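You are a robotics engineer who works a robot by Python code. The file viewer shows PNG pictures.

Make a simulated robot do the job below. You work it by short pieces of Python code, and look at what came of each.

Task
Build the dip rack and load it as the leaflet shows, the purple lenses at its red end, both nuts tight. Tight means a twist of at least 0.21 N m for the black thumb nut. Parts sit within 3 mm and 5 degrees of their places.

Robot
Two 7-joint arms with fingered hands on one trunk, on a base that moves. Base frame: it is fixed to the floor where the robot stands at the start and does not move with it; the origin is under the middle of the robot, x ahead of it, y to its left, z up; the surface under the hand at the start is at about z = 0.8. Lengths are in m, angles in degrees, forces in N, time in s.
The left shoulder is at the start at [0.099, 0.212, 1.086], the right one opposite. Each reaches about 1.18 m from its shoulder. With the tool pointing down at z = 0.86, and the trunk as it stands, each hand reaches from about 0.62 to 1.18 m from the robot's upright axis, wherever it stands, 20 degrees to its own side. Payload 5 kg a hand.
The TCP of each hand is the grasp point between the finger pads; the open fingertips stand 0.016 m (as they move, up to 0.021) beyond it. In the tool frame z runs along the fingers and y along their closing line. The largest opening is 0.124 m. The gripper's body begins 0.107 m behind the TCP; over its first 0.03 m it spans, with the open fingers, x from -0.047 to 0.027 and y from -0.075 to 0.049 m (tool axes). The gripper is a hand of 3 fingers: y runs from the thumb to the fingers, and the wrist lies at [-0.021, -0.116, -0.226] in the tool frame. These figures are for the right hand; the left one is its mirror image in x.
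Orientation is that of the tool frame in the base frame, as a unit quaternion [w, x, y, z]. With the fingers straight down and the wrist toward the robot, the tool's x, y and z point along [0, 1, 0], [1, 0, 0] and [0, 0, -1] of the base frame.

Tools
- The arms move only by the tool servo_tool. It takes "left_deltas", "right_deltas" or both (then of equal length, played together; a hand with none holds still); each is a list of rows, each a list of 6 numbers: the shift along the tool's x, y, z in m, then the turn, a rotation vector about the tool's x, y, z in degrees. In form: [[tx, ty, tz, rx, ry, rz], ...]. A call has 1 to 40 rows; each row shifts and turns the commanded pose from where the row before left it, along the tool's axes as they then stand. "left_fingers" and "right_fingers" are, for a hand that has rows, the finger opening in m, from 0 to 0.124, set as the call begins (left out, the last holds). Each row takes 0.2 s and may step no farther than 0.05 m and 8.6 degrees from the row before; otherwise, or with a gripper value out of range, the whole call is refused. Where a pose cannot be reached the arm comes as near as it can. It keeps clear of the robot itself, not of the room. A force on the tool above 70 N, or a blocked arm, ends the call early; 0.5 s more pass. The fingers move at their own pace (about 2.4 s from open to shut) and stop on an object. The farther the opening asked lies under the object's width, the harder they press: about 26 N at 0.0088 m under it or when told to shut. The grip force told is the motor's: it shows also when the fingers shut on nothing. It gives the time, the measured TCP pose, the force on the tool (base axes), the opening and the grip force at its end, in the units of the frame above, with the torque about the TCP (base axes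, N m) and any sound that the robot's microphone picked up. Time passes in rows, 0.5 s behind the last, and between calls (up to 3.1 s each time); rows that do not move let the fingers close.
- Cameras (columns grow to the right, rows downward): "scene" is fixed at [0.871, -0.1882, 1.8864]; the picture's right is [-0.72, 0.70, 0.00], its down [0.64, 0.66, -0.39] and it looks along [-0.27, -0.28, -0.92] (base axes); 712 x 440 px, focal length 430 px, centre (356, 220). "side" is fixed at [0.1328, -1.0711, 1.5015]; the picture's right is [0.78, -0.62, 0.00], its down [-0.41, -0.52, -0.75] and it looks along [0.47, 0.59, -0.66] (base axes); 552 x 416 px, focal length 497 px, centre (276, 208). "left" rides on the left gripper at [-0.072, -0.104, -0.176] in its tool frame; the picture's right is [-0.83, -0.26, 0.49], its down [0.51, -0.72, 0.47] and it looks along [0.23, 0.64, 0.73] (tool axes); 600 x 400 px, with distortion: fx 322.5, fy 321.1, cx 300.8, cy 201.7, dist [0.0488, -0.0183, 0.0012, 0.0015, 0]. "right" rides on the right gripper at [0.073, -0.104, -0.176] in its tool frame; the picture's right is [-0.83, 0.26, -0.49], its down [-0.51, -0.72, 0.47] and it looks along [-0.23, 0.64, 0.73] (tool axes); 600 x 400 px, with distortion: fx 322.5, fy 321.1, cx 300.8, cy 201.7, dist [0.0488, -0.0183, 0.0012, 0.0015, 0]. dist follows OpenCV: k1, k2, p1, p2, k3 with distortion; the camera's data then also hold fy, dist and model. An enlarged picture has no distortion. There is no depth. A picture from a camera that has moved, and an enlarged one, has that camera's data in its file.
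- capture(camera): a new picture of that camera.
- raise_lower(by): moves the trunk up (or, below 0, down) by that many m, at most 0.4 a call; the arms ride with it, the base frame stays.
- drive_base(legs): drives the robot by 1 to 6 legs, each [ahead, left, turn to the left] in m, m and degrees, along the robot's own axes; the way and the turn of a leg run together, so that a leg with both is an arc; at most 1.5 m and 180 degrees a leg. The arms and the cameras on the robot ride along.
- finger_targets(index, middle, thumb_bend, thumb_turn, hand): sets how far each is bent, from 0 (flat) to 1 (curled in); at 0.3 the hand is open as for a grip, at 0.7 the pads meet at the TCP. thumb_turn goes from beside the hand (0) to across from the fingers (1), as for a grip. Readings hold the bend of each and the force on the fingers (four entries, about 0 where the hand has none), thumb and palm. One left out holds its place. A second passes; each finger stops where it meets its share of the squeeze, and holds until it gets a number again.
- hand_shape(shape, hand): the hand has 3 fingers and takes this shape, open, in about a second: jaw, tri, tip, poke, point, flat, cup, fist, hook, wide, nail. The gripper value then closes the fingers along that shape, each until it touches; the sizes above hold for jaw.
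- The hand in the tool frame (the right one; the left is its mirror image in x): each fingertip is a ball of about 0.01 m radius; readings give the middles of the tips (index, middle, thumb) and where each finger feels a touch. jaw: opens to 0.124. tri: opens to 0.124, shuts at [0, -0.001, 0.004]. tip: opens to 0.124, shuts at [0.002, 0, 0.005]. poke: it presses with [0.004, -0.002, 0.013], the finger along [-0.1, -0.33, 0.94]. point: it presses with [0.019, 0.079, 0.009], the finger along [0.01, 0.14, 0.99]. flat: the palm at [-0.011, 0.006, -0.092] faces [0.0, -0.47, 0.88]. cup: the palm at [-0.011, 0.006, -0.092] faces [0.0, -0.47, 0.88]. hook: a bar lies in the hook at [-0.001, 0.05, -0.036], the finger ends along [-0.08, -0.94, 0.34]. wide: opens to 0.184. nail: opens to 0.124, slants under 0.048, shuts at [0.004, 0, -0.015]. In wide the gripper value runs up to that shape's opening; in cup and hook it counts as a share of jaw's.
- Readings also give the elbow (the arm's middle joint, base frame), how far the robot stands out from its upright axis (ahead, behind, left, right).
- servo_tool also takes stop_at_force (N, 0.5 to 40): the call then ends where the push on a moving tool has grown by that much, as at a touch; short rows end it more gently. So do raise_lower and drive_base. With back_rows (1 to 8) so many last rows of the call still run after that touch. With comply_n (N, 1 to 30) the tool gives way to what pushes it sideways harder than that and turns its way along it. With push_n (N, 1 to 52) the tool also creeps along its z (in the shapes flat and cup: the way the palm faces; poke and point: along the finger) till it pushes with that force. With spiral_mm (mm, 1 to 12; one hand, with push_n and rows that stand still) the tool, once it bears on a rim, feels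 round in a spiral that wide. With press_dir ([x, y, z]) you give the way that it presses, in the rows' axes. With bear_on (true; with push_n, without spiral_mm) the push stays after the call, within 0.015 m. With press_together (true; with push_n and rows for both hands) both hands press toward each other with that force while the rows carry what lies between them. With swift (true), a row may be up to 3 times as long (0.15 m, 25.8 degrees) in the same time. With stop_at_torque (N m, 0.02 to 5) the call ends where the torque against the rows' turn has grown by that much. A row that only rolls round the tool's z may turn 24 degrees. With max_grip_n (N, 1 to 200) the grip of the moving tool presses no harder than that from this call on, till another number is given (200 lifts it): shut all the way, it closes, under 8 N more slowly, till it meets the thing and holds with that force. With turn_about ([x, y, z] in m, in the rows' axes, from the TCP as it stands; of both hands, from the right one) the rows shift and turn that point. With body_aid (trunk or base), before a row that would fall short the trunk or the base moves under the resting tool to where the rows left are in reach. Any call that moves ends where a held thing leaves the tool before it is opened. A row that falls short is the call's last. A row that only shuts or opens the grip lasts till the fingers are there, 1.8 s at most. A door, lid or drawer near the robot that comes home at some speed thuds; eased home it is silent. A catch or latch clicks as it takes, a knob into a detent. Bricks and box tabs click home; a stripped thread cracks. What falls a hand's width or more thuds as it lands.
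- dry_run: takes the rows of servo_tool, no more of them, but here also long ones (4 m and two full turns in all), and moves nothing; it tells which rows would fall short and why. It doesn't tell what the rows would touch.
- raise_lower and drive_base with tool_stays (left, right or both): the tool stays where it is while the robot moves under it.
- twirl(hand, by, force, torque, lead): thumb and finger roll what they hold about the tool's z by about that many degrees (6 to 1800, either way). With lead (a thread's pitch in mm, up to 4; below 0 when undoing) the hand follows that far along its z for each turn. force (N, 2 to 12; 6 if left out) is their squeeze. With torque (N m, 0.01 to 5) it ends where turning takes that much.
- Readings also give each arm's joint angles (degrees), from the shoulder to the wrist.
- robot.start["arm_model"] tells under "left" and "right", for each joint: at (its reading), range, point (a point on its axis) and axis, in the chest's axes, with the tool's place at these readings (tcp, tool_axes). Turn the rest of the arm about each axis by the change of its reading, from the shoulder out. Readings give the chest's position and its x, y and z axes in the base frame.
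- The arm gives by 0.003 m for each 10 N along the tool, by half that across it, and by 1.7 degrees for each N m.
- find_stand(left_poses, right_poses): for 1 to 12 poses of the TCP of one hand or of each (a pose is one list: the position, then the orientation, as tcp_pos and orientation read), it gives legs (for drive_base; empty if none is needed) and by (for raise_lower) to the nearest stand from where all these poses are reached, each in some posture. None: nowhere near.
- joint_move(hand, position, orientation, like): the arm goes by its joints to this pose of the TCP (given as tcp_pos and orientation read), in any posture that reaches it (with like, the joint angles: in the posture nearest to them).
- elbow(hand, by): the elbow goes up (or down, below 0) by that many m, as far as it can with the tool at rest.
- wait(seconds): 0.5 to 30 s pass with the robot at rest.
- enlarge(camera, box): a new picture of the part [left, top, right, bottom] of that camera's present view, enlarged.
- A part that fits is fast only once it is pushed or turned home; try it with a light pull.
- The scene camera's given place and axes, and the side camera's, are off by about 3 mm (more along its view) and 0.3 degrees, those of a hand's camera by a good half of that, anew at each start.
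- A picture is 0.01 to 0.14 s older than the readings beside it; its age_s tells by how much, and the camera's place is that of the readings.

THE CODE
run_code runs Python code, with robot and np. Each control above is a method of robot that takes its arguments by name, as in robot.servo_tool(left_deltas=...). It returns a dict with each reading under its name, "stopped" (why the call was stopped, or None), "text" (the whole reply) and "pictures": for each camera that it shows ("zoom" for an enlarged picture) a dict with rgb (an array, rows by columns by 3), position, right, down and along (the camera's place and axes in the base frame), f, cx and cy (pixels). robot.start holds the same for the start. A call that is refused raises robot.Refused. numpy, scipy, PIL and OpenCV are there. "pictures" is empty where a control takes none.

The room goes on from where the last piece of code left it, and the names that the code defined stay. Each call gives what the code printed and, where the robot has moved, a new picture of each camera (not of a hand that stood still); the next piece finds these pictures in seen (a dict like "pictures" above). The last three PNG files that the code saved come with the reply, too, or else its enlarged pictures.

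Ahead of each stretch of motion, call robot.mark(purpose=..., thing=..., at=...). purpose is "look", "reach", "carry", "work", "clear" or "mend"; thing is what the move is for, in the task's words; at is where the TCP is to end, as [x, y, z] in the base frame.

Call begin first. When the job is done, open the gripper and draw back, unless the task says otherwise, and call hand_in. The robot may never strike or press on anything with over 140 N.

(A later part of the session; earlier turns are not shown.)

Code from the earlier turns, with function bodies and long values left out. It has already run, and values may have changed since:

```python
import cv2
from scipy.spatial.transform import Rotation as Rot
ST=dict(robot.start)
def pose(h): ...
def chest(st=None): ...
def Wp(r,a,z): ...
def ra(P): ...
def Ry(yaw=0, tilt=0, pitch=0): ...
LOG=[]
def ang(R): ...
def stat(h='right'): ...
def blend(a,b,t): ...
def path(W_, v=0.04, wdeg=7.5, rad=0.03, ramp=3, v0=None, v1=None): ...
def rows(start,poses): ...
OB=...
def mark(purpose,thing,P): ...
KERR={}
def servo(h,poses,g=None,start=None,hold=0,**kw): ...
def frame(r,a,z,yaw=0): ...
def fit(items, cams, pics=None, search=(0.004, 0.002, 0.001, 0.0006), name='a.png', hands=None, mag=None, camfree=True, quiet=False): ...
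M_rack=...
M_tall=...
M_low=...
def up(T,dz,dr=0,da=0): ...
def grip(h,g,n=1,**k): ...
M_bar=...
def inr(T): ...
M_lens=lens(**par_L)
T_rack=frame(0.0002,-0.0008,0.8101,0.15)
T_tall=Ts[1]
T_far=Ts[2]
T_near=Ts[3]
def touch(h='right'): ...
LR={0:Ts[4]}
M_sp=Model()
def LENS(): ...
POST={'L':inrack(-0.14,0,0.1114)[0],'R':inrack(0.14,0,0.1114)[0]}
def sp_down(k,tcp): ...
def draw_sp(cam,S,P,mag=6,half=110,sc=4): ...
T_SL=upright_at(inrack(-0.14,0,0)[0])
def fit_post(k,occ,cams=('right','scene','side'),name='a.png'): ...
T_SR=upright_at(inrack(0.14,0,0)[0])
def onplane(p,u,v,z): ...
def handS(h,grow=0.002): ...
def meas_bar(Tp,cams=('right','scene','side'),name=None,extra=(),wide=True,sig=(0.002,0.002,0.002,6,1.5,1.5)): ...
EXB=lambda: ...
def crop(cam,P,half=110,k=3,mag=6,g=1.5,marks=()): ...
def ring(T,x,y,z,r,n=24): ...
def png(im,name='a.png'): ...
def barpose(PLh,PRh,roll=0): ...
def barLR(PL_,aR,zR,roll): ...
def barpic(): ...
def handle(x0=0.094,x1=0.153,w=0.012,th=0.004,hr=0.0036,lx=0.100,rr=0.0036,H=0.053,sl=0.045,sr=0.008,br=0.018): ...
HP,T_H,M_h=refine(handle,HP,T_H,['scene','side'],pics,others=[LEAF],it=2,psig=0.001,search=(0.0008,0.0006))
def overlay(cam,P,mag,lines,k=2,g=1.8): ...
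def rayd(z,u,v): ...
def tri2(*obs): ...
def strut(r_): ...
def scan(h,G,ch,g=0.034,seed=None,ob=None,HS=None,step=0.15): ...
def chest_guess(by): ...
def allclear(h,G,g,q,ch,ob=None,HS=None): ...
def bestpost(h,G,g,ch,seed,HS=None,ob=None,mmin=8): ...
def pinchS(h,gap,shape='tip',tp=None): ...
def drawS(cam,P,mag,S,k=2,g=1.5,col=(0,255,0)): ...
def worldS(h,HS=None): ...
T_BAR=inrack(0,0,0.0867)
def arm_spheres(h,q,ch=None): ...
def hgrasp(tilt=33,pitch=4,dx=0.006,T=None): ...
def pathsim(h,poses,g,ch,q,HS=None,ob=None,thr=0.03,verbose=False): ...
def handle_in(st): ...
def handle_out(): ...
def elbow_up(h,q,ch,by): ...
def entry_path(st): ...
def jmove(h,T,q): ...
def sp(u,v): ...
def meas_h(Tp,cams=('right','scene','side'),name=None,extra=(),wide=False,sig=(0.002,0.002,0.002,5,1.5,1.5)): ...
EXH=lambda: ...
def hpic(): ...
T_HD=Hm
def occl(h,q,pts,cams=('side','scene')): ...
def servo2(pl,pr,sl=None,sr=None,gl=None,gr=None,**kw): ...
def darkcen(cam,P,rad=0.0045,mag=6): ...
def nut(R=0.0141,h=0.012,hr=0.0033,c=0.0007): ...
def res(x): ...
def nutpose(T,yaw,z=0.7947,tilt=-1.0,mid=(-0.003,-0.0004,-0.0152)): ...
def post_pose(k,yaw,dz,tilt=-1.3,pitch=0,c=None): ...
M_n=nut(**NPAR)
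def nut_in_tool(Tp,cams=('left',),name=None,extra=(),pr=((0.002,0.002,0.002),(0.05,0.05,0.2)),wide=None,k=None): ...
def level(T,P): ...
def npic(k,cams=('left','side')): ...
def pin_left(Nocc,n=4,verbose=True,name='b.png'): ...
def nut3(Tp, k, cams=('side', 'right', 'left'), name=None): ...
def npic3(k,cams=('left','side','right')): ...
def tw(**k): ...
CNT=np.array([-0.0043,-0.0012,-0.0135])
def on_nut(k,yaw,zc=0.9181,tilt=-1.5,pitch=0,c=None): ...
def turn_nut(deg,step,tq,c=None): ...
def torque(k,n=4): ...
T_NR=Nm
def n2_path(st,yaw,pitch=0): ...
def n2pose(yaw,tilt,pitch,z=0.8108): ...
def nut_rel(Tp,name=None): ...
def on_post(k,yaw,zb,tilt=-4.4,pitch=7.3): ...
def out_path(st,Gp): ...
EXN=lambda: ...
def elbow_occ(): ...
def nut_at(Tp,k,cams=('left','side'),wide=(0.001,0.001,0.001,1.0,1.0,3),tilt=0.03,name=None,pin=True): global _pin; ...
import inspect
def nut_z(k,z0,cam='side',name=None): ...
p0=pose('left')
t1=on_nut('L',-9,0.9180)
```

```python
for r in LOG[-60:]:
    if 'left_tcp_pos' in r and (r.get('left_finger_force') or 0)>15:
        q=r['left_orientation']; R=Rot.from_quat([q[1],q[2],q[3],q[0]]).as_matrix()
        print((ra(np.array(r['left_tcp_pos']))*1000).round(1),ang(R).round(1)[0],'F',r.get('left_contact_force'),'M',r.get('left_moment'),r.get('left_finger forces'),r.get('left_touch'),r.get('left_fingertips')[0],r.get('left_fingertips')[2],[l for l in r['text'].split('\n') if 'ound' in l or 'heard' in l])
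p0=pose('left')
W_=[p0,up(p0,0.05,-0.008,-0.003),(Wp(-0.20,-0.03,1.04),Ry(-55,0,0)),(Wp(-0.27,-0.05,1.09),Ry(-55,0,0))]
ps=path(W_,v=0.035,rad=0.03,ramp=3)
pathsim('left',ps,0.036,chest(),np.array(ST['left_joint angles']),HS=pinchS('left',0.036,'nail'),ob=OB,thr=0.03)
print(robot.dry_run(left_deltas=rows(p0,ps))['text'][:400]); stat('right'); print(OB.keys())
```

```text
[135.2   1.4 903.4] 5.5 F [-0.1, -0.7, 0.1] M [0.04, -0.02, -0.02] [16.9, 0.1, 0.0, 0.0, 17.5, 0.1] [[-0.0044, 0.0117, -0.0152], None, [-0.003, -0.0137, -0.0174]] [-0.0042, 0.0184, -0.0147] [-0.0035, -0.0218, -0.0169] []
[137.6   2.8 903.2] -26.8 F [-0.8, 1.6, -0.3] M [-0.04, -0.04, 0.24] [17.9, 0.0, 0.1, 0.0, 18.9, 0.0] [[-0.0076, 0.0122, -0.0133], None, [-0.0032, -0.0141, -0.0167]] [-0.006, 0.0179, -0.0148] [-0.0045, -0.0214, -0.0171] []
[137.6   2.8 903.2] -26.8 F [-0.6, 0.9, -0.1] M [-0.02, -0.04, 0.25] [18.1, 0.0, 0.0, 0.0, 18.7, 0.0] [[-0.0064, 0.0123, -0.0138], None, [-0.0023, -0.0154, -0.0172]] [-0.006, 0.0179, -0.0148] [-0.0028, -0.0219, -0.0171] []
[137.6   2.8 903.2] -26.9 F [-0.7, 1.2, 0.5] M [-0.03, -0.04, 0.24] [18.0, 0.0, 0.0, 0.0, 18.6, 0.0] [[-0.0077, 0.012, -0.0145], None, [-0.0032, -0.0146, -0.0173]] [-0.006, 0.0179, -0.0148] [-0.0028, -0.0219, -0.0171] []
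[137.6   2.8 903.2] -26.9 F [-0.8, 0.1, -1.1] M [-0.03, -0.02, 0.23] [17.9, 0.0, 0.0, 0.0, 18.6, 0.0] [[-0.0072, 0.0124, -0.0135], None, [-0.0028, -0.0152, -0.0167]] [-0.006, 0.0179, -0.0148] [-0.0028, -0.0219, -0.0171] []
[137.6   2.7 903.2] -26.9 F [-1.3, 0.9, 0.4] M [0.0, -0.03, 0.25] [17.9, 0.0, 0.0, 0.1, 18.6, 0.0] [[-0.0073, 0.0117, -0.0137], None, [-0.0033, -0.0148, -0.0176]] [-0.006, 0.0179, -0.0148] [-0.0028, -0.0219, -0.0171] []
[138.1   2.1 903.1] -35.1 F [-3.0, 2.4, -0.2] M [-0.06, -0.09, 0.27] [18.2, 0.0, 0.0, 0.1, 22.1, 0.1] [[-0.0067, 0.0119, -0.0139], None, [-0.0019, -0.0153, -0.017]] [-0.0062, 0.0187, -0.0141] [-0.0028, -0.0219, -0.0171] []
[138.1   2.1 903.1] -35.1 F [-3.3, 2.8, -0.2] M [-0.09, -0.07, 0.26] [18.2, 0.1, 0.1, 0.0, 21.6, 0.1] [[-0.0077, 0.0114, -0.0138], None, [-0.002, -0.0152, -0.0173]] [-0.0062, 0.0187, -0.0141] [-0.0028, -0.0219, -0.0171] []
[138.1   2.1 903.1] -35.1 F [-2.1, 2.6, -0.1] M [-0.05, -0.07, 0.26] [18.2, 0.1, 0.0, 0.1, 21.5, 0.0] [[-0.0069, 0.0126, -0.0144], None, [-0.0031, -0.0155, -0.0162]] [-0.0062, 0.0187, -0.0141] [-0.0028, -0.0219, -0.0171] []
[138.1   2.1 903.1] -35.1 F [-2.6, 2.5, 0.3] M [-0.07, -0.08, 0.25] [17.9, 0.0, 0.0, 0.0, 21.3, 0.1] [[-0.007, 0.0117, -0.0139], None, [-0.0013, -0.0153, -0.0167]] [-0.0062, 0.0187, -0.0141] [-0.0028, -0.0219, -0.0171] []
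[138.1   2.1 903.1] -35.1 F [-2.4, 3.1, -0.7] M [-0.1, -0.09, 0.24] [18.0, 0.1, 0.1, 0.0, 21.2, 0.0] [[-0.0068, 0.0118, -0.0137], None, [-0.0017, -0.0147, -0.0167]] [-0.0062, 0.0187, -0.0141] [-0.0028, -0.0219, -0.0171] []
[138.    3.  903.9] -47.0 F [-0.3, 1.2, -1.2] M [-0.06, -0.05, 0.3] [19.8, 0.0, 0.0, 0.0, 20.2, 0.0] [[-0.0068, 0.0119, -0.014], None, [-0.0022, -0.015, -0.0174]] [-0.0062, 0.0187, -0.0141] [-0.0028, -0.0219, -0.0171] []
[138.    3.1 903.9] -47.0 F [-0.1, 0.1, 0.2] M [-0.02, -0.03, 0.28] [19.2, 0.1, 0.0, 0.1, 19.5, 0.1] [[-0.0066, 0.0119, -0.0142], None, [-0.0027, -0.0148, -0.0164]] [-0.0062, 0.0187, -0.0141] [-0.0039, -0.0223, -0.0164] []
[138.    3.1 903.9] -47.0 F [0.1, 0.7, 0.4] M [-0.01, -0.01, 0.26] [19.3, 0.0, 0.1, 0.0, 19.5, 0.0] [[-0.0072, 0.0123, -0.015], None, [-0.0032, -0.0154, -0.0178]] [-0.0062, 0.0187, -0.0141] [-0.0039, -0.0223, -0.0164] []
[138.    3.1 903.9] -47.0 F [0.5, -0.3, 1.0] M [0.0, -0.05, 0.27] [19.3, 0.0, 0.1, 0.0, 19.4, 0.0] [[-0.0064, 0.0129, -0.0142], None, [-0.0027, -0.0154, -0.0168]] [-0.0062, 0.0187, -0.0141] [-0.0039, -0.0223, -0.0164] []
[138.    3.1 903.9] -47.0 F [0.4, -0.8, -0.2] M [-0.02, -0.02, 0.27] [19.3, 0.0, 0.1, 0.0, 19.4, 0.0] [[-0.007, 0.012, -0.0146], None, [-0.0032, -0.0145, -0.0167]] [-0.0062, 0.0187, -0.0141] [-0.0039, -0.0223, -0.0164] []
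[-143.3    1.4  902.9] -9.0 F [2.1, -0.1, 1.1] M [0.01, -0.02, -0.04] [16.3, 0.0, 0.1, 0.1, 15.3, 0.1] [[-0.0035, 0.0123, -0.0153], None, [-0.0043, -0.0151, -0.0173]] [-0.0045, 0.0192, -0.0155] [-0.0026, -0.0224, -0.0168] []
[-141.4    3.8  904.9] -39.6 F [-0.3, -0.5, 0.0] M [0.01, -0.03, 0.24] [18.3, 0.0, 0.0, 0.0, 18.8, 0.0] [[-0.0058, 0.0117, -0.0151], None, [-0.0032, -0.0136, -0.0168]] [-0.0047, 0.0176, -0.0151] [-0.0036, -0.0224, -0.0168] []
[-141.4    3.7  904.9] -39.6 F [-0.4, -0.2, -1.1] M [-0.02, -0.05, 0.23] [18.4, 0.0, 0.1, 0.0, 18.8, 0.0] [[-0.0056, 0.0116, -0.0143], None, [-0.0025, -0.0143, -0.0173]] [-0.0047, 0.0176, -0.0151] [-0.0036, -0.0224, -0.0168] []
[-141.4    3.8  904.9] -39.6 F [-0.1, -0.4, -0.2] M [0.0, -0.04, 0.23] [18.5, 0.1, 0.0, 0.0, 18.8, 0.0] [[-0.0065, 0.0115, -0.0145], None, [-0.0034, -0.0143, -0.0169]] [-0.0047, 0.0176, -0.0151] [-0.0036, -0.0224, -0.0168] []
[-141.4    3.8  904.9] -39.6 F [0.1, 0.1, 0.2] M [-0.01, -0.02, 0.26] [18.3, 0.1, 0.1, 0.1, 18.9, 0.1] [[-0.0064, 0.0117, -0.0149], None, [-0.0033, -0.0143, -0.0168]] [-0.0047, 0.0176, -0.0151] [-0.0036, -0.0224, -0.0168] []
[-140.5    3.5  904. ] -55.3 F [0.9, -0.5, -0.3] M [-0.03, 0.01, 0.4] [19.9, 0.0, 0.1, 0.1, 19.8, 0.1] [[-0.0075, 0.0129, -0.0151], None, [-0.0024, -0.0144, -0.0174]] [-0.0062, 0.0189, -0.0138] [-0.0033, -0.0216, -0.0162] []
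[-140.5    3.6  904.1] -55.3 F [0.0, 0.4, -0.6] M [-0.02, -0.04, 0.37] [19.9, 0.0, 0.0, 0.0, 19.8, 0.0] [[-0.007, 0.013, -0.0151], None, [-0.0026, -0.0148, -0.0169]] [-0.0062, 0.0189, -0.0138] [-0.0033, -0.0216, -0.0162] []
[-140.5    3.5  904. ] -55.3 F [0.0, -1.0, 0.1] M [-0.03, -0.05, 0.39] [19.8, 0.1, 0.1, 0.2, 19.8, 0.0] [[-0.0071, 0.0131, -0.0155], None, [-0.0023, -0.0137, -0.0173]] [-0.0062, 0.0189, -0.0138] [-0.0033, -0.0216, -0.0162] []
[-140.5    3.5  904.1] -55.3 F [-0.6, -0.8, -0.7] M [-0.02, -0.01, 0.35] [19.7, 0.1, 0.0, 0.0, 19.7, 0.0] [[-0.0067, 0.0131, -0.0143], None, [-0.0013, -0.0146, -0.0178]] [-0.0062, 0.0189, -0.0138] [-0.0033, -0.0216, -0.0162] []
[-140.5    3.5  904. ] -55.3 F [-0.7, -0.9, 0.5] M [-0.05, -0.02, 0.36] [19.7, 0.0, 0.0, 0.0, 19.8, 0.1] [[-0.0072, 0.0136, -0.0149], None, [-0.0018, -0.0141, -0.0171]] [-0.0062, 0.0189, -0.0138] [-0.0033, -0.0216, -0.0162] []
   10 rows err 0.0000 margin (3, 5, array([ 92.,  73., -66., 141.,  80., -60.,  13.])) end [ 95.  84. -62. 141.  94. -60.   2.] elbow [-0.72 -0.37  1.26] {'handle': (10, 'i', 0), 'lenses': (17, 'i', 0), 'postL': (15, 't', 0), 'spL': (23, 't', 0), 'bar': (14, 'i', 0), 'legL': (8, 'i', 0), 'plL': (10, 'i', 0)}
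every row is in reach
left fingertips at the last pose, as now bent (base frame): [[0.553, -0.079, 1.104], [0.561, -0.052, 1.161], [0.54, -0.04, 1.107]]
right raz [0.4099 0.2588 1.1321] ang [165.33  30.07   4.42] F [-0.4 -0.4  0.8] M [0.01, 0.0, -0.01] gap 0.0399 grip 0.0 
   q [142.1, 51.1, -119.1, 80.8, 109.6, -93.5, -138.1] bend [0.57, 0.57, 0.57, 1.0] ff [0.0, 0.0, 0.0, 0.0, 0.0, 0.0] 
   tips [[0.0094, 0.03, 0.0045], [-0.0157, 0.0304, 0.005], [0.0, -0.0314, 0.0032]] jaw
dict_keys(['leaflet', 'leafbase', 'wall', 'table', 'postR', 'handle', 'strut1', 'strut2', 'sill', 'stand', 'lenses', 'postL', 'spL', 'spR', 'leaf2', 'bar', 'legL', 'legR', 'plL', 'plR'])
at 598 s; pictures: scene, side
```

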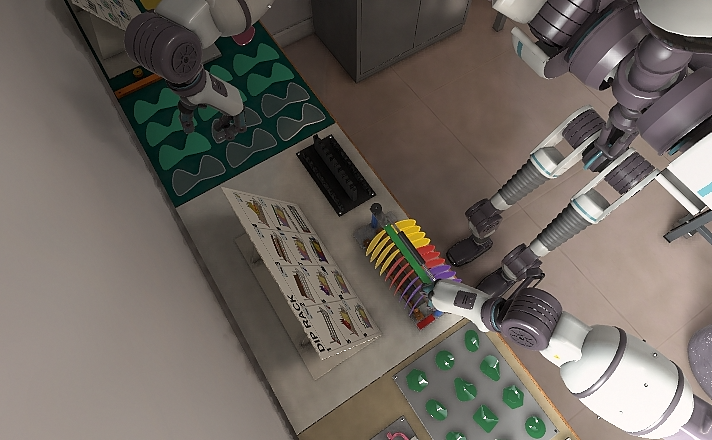

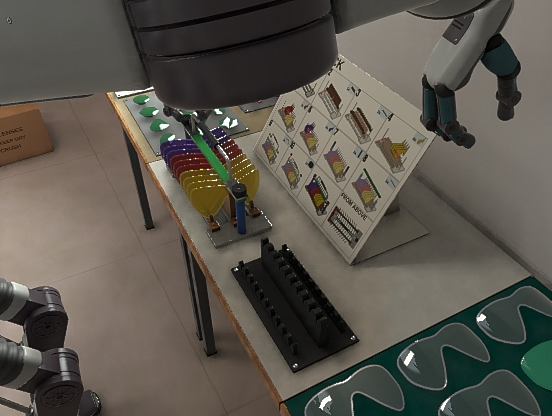

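```python
p0=pose('left')
W_=[p0,up(p0,0.055,-0.006,-0.003),(Wp(-0.20,-0.03,1.04),Ry(-55,0,0)),(Wp(-0.27,-0.05,1.09),Ry(-55,0,0))]
ps=[p0,p0,p0]+path(W_,v=0.03,rad=0.03,ramp=4)
mark('clear','left thumb nut',W_[-1][0])
r=servo('left',ps,g=0.038,start=p0,max_grip_n=200); print(r['stopped']); stat('left')
print([l for l in r['text'].split('\n') if not l.startswith(('left_','right_','chest','robot','stands','trunk'))])
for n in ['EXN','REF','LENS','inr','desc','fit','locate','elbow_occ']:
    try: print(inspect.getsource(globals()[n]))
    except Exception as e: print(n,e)
```

```text
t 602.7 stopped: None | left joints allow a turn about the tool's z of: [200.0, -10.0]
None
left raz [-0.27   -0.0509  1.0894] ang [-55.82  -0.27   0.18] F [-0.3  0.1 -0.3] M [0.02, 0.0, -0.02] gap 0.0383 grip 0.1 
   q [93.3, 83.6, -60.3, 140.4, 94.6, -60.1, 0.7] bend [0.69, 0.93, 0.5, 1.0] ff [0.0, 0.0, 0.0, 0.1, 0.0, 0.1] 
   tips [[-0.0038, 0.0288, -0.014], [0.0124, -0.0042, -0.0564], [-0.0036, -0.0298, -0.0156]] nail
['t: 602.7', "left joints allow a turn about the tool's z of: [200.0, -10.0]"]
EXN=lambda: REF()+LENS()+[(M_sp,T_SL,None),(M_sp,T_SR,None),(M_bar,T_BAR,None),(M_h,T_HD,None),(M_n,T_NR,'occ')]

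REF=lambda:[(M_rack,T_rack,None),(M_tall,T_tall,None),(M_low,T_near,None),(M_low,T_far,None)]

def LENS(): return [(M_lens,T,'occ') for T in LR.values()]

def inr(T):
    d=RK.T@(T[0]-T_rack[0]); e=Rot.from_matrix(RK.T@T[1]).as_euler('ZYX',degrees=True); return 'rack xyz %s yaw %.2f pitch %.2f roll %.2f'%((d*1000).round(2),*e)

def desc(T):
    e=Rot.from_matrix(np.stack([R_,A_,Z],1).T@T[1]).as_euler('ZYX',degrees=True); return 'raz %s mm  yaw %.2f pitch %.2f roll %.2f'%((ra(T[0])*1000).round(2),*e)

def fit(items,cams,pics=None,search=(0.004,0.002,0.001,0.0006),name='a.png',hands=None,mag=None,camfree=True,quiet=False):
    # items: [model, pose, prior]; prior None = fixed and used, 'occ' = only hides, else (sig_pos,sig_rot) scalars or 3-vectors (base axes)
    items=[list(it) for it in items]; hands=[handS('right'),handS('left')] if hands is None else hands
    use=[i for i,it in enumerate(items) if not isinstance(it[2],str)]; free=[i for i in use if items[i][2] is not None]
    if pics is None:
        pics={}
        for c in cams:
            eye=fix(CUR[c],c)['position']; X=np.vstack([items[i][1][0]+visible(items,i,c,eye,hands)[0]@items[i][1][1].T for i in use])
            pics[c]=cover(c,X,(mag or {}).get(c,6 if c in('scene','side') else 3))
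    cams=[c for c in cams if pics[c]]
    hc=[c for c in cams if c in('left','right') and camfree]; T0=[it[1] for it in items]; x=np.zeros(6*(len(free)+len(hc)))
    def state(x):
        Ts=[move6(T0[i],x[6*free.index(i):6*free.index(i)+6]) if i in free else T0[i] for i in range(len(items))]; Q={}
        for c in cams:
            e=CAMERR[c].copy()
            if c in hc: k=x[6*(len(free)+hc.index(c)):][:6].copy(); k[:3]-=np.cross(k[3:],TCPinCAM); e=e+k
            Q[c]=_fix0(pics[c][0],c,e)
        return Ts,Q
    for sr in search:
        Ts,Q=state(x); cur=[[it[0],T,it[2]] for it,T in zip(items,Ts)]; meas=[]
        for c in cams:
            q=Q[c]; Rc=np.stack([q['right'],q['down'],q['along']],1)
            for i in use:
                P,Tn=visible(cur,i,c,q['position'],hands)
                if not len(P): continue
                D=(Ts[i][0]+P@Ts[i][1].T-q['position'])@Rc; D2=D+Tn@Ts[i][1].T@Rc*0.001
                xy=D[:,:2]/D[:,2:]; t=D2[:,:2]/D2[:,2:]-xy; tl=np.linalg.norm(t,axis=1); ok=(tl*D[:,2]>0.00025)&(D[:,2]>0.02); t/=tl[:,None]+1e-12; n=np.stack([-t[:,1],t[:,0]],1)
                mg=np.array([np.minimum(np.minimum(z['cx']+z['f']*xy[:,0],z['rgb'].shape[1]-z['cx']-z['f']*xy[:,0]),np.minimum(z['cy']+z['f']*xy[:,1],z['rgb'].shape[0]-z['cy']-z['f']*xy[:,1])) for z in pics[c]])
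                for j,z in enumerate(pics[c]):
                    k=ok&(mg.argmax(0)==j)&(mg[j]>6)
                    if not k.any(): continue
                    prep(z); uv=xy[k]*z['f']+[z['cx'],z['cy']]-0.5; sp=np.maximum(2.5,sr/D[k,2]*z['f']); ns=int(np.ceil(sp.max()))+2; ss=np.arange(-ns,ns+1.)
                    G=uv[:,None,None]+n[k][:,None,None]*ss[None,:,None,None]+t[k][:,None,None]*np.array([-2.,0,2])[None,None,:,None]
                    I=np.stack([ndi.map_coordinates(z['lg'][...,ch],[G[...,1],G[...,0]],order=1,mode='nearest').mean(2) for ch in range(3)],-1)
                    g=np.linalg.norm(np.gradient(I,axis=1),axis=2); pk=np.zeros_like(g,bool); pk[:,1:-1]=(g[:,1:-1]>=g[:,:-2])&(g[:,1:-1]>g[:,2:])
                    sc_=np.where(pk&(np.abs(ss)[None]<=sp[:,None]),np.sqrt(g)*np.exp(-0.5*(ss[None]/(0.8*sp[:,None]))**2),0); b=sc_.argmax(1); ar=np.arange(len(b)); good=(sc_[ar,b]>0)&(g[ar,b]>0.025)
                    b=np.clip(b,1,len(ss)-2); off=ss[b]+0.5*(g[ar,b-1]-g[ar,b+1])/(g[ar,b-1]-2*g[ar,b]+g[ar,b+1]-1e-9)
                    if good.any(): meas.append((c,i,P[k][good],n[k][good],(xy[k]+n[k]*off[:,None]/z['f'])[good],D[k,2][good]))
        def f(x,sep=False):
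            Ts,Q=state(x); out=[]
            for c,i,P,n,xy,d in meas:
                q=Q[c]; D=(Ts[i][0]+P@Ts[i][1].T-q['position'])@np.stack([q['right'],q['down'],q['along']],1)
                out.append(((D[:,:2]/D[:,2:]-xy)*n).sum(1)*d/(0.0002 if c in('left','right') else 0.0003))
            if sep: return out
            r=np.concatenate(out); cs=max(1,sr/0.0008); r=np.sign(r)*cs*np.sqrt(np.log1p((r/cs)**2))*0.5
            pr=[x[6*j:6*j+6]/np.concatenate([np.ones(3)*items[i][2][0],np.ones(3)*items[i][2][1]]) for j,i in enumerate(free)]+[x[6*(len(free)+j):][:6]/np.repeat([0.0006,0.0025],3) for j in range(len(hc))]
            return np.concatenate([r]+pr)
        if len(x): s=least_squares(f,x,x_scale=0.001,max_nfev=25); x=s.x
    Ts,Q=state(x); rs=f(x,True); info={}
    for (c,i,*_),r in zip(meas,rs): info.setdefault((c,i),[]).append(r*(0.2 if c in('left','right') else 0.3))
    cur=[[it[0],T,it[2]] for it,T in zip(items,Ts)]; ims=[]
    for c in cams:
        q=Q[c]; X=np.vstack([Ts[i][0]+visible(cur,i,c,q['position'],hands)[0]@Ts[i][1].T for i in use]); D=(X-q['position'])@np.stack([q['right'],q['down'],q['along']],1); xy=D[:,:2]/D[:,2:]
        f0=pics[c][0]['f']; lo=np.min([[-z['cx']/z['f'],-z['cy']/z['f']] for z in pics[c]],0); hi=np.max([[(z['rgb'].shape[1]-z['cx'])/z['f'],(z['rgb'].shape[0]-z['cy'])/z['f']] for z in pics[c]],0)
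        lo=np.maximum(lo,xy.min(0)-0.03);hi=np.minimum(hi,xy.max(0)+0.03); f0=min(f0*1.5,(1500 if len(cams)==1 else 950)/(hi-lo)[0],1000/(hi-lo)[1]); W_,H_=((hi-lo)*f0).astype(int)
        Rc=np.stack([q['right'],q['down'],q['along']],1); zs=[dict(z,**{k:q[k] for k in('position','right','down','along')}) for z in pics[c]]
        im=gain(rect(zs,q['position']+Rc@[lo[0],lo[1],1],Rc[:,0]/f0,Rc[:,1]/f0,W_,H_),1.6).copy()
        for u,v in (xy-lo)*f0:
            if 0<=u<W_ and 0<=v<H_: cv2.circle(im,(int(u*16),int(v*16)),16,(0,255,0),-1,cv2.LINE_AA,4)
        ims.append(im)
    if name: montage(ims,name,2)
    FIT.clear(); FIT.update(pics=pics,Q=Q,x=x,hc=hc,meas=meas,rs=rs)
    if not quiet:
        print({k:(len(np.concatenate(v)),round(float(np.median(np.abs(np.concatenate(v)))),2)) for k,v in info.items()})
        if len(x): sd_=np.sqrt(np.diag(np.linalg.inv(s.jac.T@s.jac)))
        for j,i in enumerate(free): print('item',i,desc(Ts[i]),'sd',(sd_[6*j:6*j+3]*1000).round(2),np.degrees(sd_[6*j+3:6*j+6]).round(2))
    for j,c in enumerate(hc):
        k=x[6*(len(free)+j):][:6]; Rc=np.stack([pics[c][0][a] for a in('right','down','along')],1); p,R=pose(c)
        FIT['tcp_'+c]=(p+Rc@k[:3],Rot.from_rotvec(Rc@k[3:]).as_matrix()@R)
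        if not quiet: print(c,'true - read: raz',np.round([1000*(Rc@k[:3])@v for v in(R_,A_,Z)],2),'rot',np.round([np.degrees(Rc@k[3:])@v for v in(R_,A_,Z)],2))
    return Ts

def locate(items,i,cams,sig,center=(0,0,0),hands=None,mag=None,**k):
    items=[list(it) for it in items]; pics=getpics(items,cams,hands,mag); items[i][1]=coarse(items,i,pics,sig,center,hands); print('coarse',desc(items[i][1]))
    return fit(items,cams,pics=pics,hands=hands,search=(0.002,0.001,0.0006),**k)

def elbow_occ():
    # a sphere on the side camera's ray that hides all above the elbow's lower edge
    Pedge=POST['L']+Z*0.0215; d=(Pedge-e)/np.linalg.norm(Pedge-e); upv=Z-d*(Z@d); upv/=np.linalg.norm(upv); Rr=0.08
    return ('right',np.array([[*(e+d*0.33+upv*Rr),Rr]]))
at 603 s; pictures: scene, left, side
```

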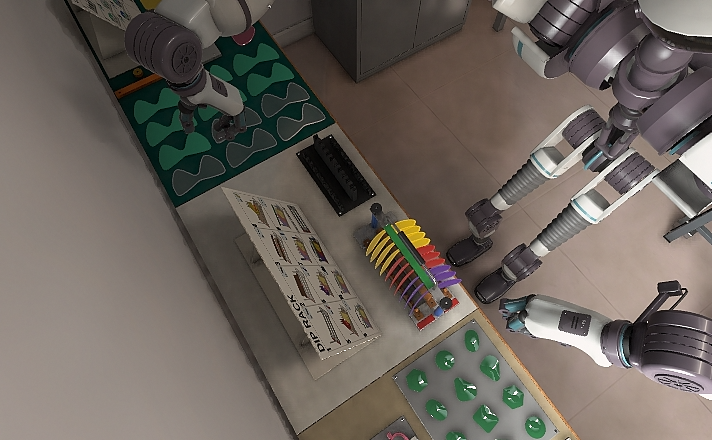

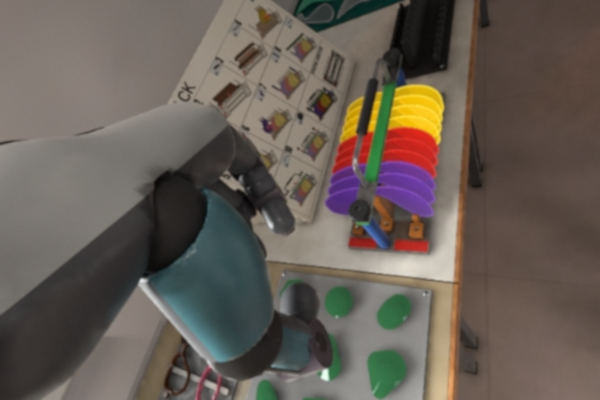

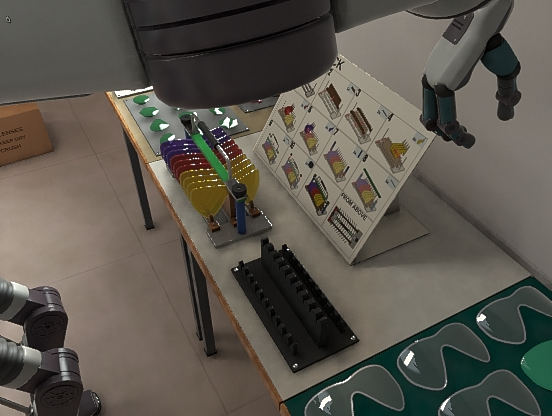

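```python
l=ra(POST['L']); T_NL=frame(l[0],l[1],0.9130,0)
pr=((0.002,)*3,(0.03,)*3)
names=['rack','tall','near','far']+['lens%s'%k for k in LR]+['spL','spR','bar','handle','nutR','nutL']
items=[(M_rack,T_rack,pr),(M_tall,T_tall,pr),(M_low,T_near,pr),(M_low,T_far,pr)]+[(M_lens,T,pr) for T in LR.values()]+[(M_sp,T_SL,pr),(M_sp,T_SR,pr),(M_bar,T_BAR,pr),(M_h,T_HD,pr),(M_n,T_NR,((0.002,)*3,(0.03,0.03,0.3))),(M_n,T_NL,((0.002,)*3,(0.03,0.03,0.3)))]
KERR.clear()
hands=[handS('left',0.0),elbow_occ()]
Ts=fit(items,['scene','side','left'],hands=hands,search=(0.0015,0.001,0.0006),quiet=True,mag={'left':3})
for n,it,T in zip(names,items,Ts):
    print('%-8s'%n,inr(T),'| moved %.1f mm %.1f deg'%(np.linalg.norm(T[0]-it[1][0])*1000,np.degrees(Rot.from_matrix(T[1]@it[1][1].T).magnitude())))
```

```text
rack     rack xyz [0.02 0.22 0.69] yaw -0.15 pitch 0.08 roll 0.16 | moved 0.7 mm 0.2 deg
tall     rack xyz [-1.12  0.21  1.99] yaw -0.25 pitch 0.57 roll -0.01 | moved 1.9 mm 0.6 deg
near     rack xyz [ -7.33 -44.12   2.05] yaw -0.17 pitch 0.80 roll 0.19 | moved 2.1 mm 1.0 deg
far      rack xyz [-7.94 44.68 -0.02] yaw 0.05 pitch -0.31 roll -0.49 | moved 0.8 mm 0.3 deg
lens0    rack xyz [89.71  0.86  9.6 ] yaw 0.12 pitch -0.11 roll 0.02 | moved 2.1 mm 0.7 deg
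lens2    rack xyz [70.64  1.48  9.64] yaw 0.43 pitch -1.29 roll 0.18 | moved 2.0 mm 0.7 deg
lens4    rack xyz [50.61  0.16  9.59] yaw 0.23 pitch -1.11 roll 0.52 | moved 1.5 mm 0.9 deg
lens7    rack xyz [29.66  1.24  9.61] yaw 0.52 pitch -0.25 roll 0.04 | moved 1.9 mm 0.6 deg
lens1    rack xyz [ 9.43  1.91 10.45] yaw -0.04 pitch -0.20 roll 0.42 | moved 2.1 mm 1.0 deg
lens5    rack xyz [-9.58 -1.05  9.51] yaw -0.53 pitch -1.86 roll -0.51 | moved 0.8 mm 0.8 deg
lens9    rack xyz [-29.66   1.49   9.96] yaw 0.40 pitch -1.81 roll -0.41 | moved 0.4 mm 0.4 deg
lens3    rack xyz [-49.91  -1.11   8.96] yaw -0.14 pitch -1.09 roll -1.11 | moved 1.6 mm 1.0 deg
lens6    rack xyz [-70.48  -0.49   9.53] yaw 0.04 pitch -0.31 roll -0.10 | moved 0.3 mm 0.5 deg
lens8    rack xyz [-90.07  -0.96  10.56] yaw -0.86 pitch -0.29 roll 0.14 | moved 0.8 mm 0.9 deg
spL      rack xyz [-139.99    0.76   -0.29] yaw -0.15 pitch -0.14 roll -0.38 | moved 0.8 mm 0.4 deg
spR      rack xyz [139.5    0.5    0.96] yaw -0.17 pitch 0.34 roll 0.26 | moved 1.2 mm 0.4 deg
bar      rack xyz [ 0.42  0.66 87.66] yaw -0.21 pitch -0.04 roll 1.54 | moved 1.2 mm 1.6 deg
handle   rack xyz [ 0.44  0.49 95.5 ] yaw -0.24 pitch -0.02 roll -0.13 | moved 0.8 mm 0.4 deg
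nutR     rack xyz [139.88   0.05 102.89] yaw 11.31 pitch -0.38 roll -0.49 | moved 0.4 mm 1.5 deg
nutL     rack xyz [-140.04    0.3   103.09] yaw -5.28 pitch -0.70 roll 0.05 | moved 0.4 mm 5.2 deg
at 603 s; pictures: a.png
```

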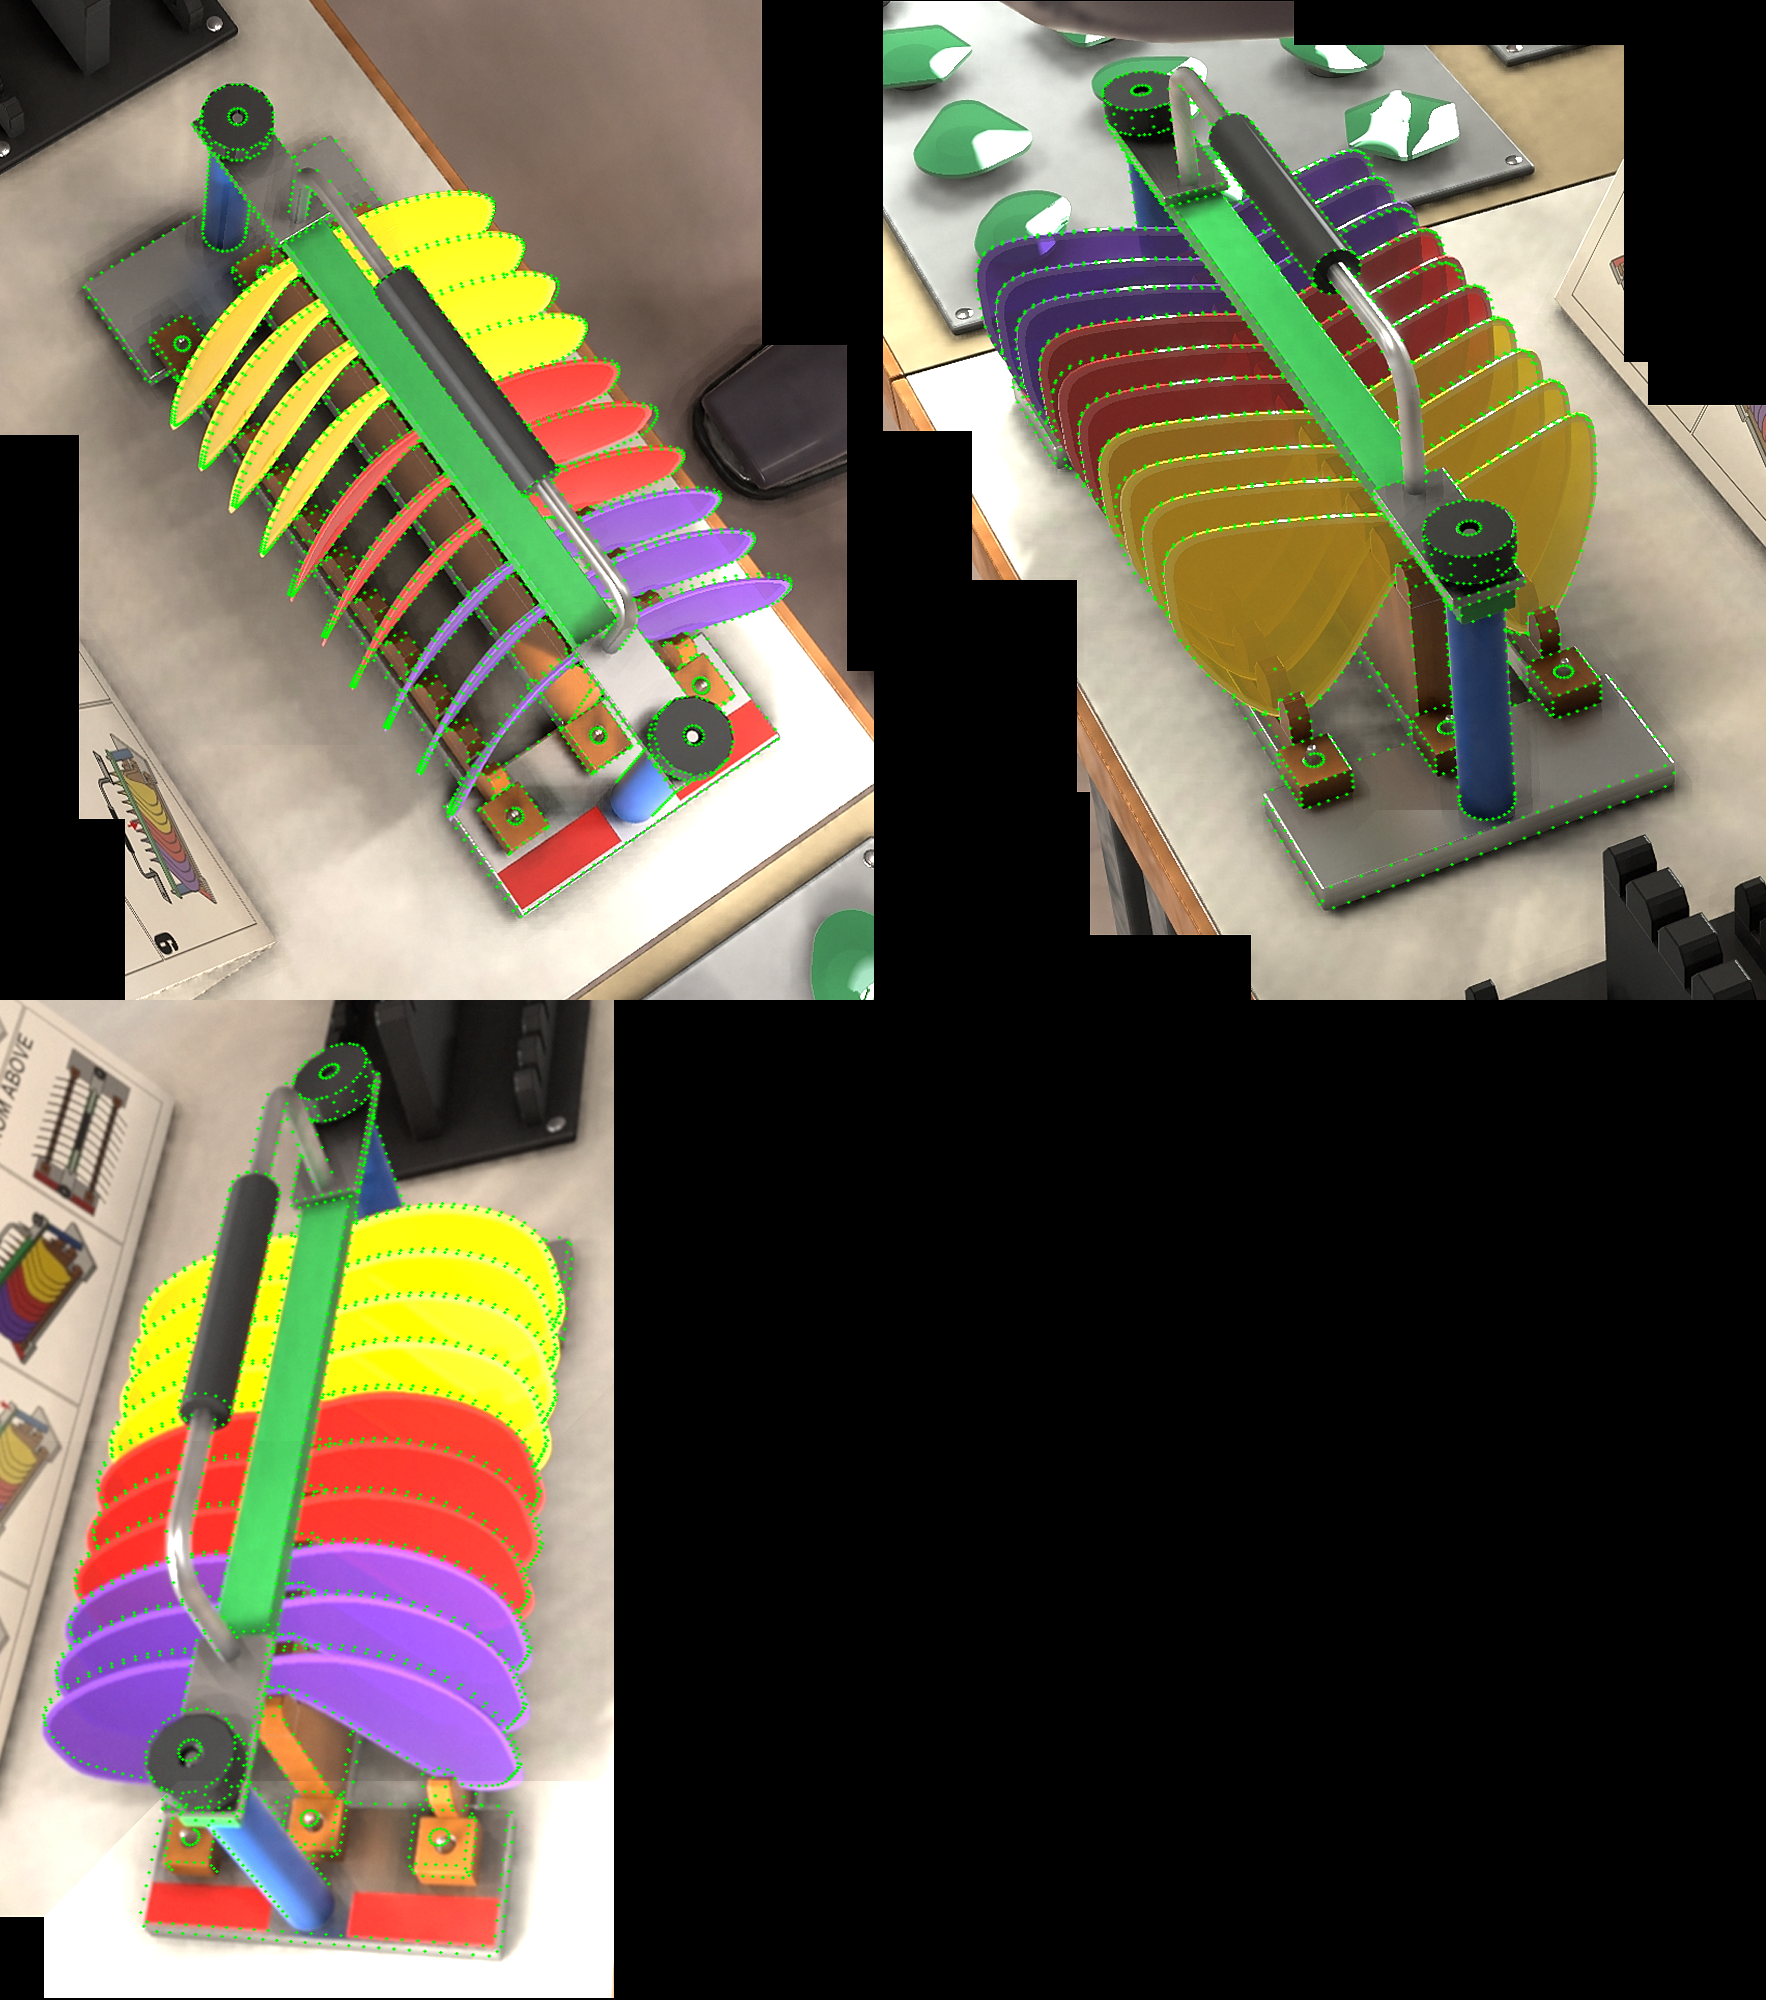

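```python
Ts=fit(items,['scene','side'],hands=hands,search=(0.0015,0.001,0.0006),quiet=True,name=None)
for n,it,T in zip(names,items,Ts):
    print('%-8s'%n,inr(T),'| moved %.1f mm %.1f deg'%(np.linalg.norm(T[0]-it[1][0])*1000,np.degrees(Rot.from_matrix(T[1]@it[1][1].T).magnitude())))
from PIL import Image
z1=robot.enlarge(camera='side',box=[250,110,400,265])['pictures']['zoom']['rgb']
z2=robot.enlarge(camera='side',box=[262,150,354,220])['pictures']['zoom']['rgb']
z3=robot.enlarge(camera='side',box=[300,170,392,250])['pictures']['zoom']['rgb']
z4=robot.enlarge(camera='left',box=[255,60,355,215])['pictures']['zoom']['rgb']
def rs(i,h=700): return cv2.resize(i,(int(i.shape[1]*h/i.shape[0]),h),interpolation=cv2.INTER_CUBIC)
Image.fromarray(np.hstack([rs(z1),rs(z4)])).save('c.png'); Image.fromarray(np.hstack([rs(z2),rs(z3)])).save('d.png')
```

```text
rack     rack xyz [0.14 0.05 1.  ] yaw -0.07 pitch 0.18 roll -0.01 | moved 1.0 mm 0.2 deg
tall     rack xyz [-0.8  -0.05  1.22] yaw -0.11 pitch 0.20 roll -0.01 | moved 1.0 mm 0.2 deg
near     rack xyz [ -7.04 -44.76   0.36] yaw 0.11 pitch -0.14 roll -0.14 | moved 0.6 mm 0.2 deg
far      rack xyz [-7.89 44.72 -0.01] yaw 0.04 pitch -0.31 roll -0.35 | moved 0.8 mm 0.4 deg
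lens0    rack xyz [89.65  0.97  9.59] yaw 0.09 pitch -0.08 roll 0.11 | moved 2.2 mm 0.7 deg
lens2    rack xyz [70.81  1.26  9.43] yaw 0.49 pitch -1.42 roll 0.15 | moved 2.1 mm 0.8 deg
lens4    rack xyz [51.06 -0.58  9.32] yaw 0.22 pitch -1.52 roll 0.11 | moved 1.1 mm 0.8 deg
lens7    rack xyz [29.67  1.33  9.42] yaw 0.44 pitch -0.42 roll 0.08 | moved 2.0 mm 0.7 deg
lens1    rack xyz [10.12  1.46 10.02] yaw 0.50 pitch -1.27 roll 0.07 | moved 1.5 mm 1.2 deg
lens5    rack xyz [-9.62  0.07  9.5 ] yaw -0.18 pitch -1.87 roll -0.19 | moved 1.8 mm 1.1 deg
lens9    rack xyz [-29.74   1.34  10.23] yaw 0.46 pitch -1.46 roll -0.25 | moved 0.2 mm 0.8 deg
lens3    rack xyz [-49.8   -1.16   8.57] yaw -0.21 pitch -1.28 roll -1.11 | moved 1.5 mm 1.1 deg
lens6    rack xyz [-70.64  -0.86   9.81] yaw -0.10 pitch 0.12 roll 0.01 | moved 0.7 mm 0.5 deg
lens8    rack xyz [-90.15  -0.91  10.35] yaw -0.77 pitch -0.22 roll -0.11 | moved 0.6 mm 1.0 deg
spL      rack xyz [-139.86    0.58    0.14] yaw -0.15 pitch -0.41 roll -0.65 | moved 0.6 mm 0.8 deg
spR      rack xyz [139.49   0.51   0.95] yaw -0.17 pitch 0.36 roll 0.27 | moved 1.2 mm 0.4 deg
bar      rack xyz [ 0.34  0.75 87.68] yaw -0.22 pitch -0.01 roll 2.33 | moved 1.3 mm 2.3 deg
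handle   rack xyz [ 0.45  0.5  95.52] yaw -0.26 pitch 0.02 roll -0.10 | moved 0.9 mm 0.4 deg
nutR     rack xyz [140.02   0.02 103.01] yaw 11.80 pitch -0.62 roll -0.52 | moved 0.3 mm 2.1 deg
nutL     rack xyz [-139.99    0.29  103.15] yaw -4.64 pitch -0.46 roll -0.04 | moved 0.4 mm 4.5 deg
at 603 s; pictures: c.png, d.png
```

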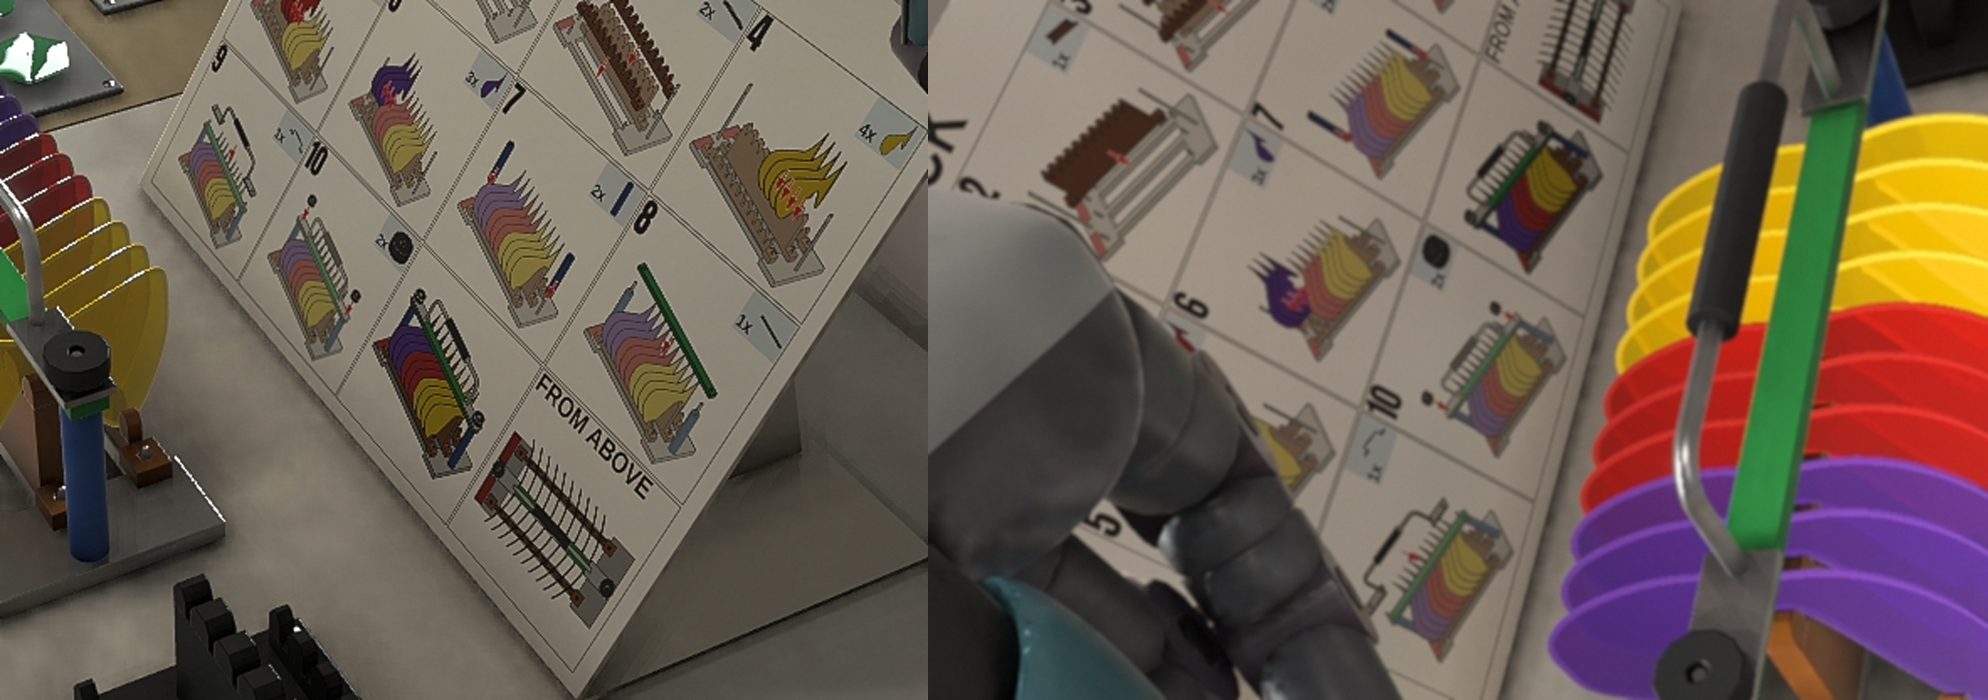

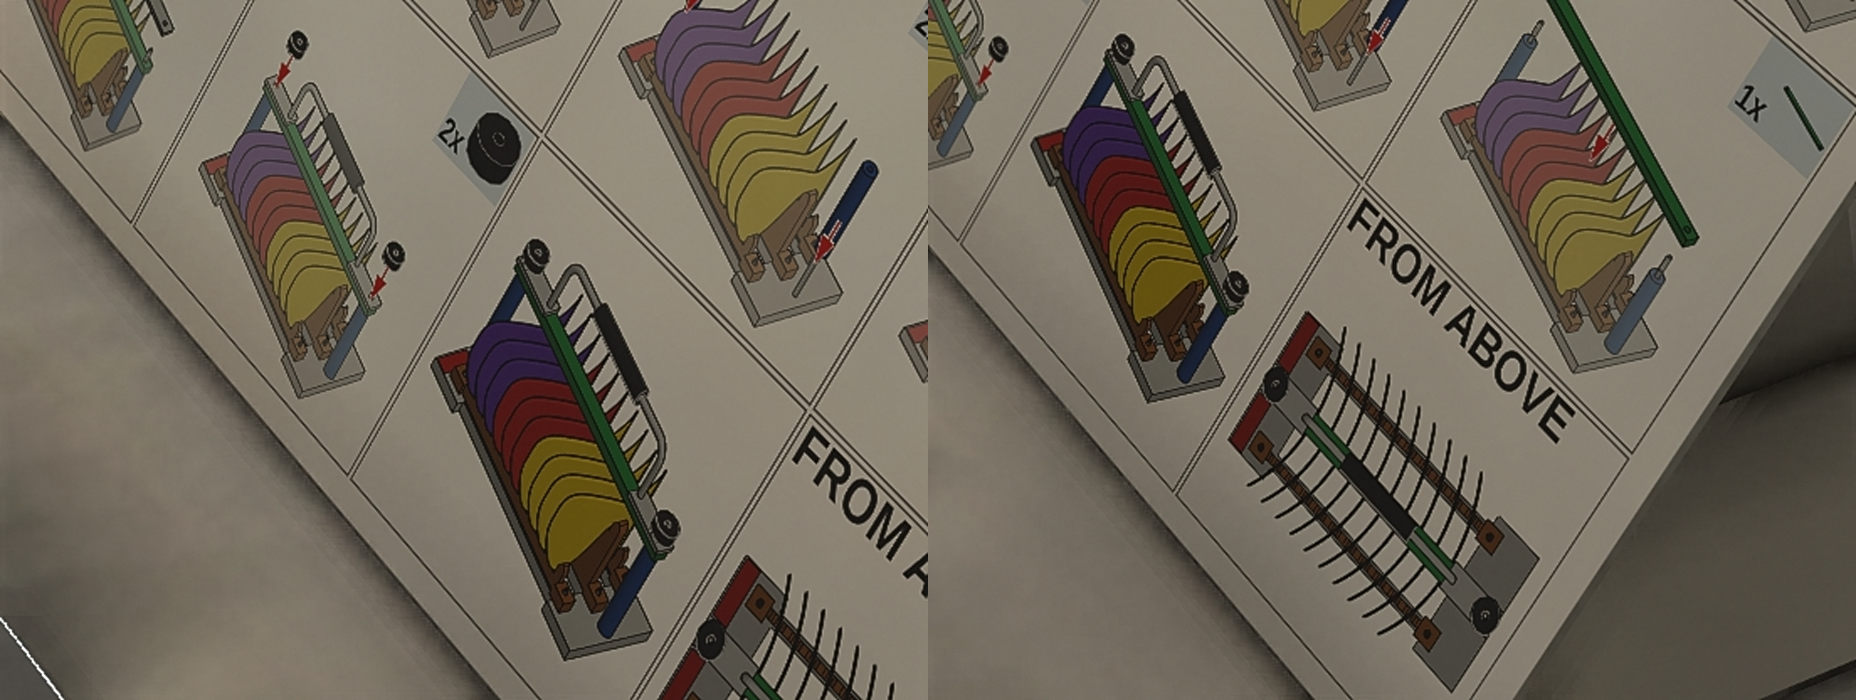

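Request:
hand_in()

```text
Handed in.
```

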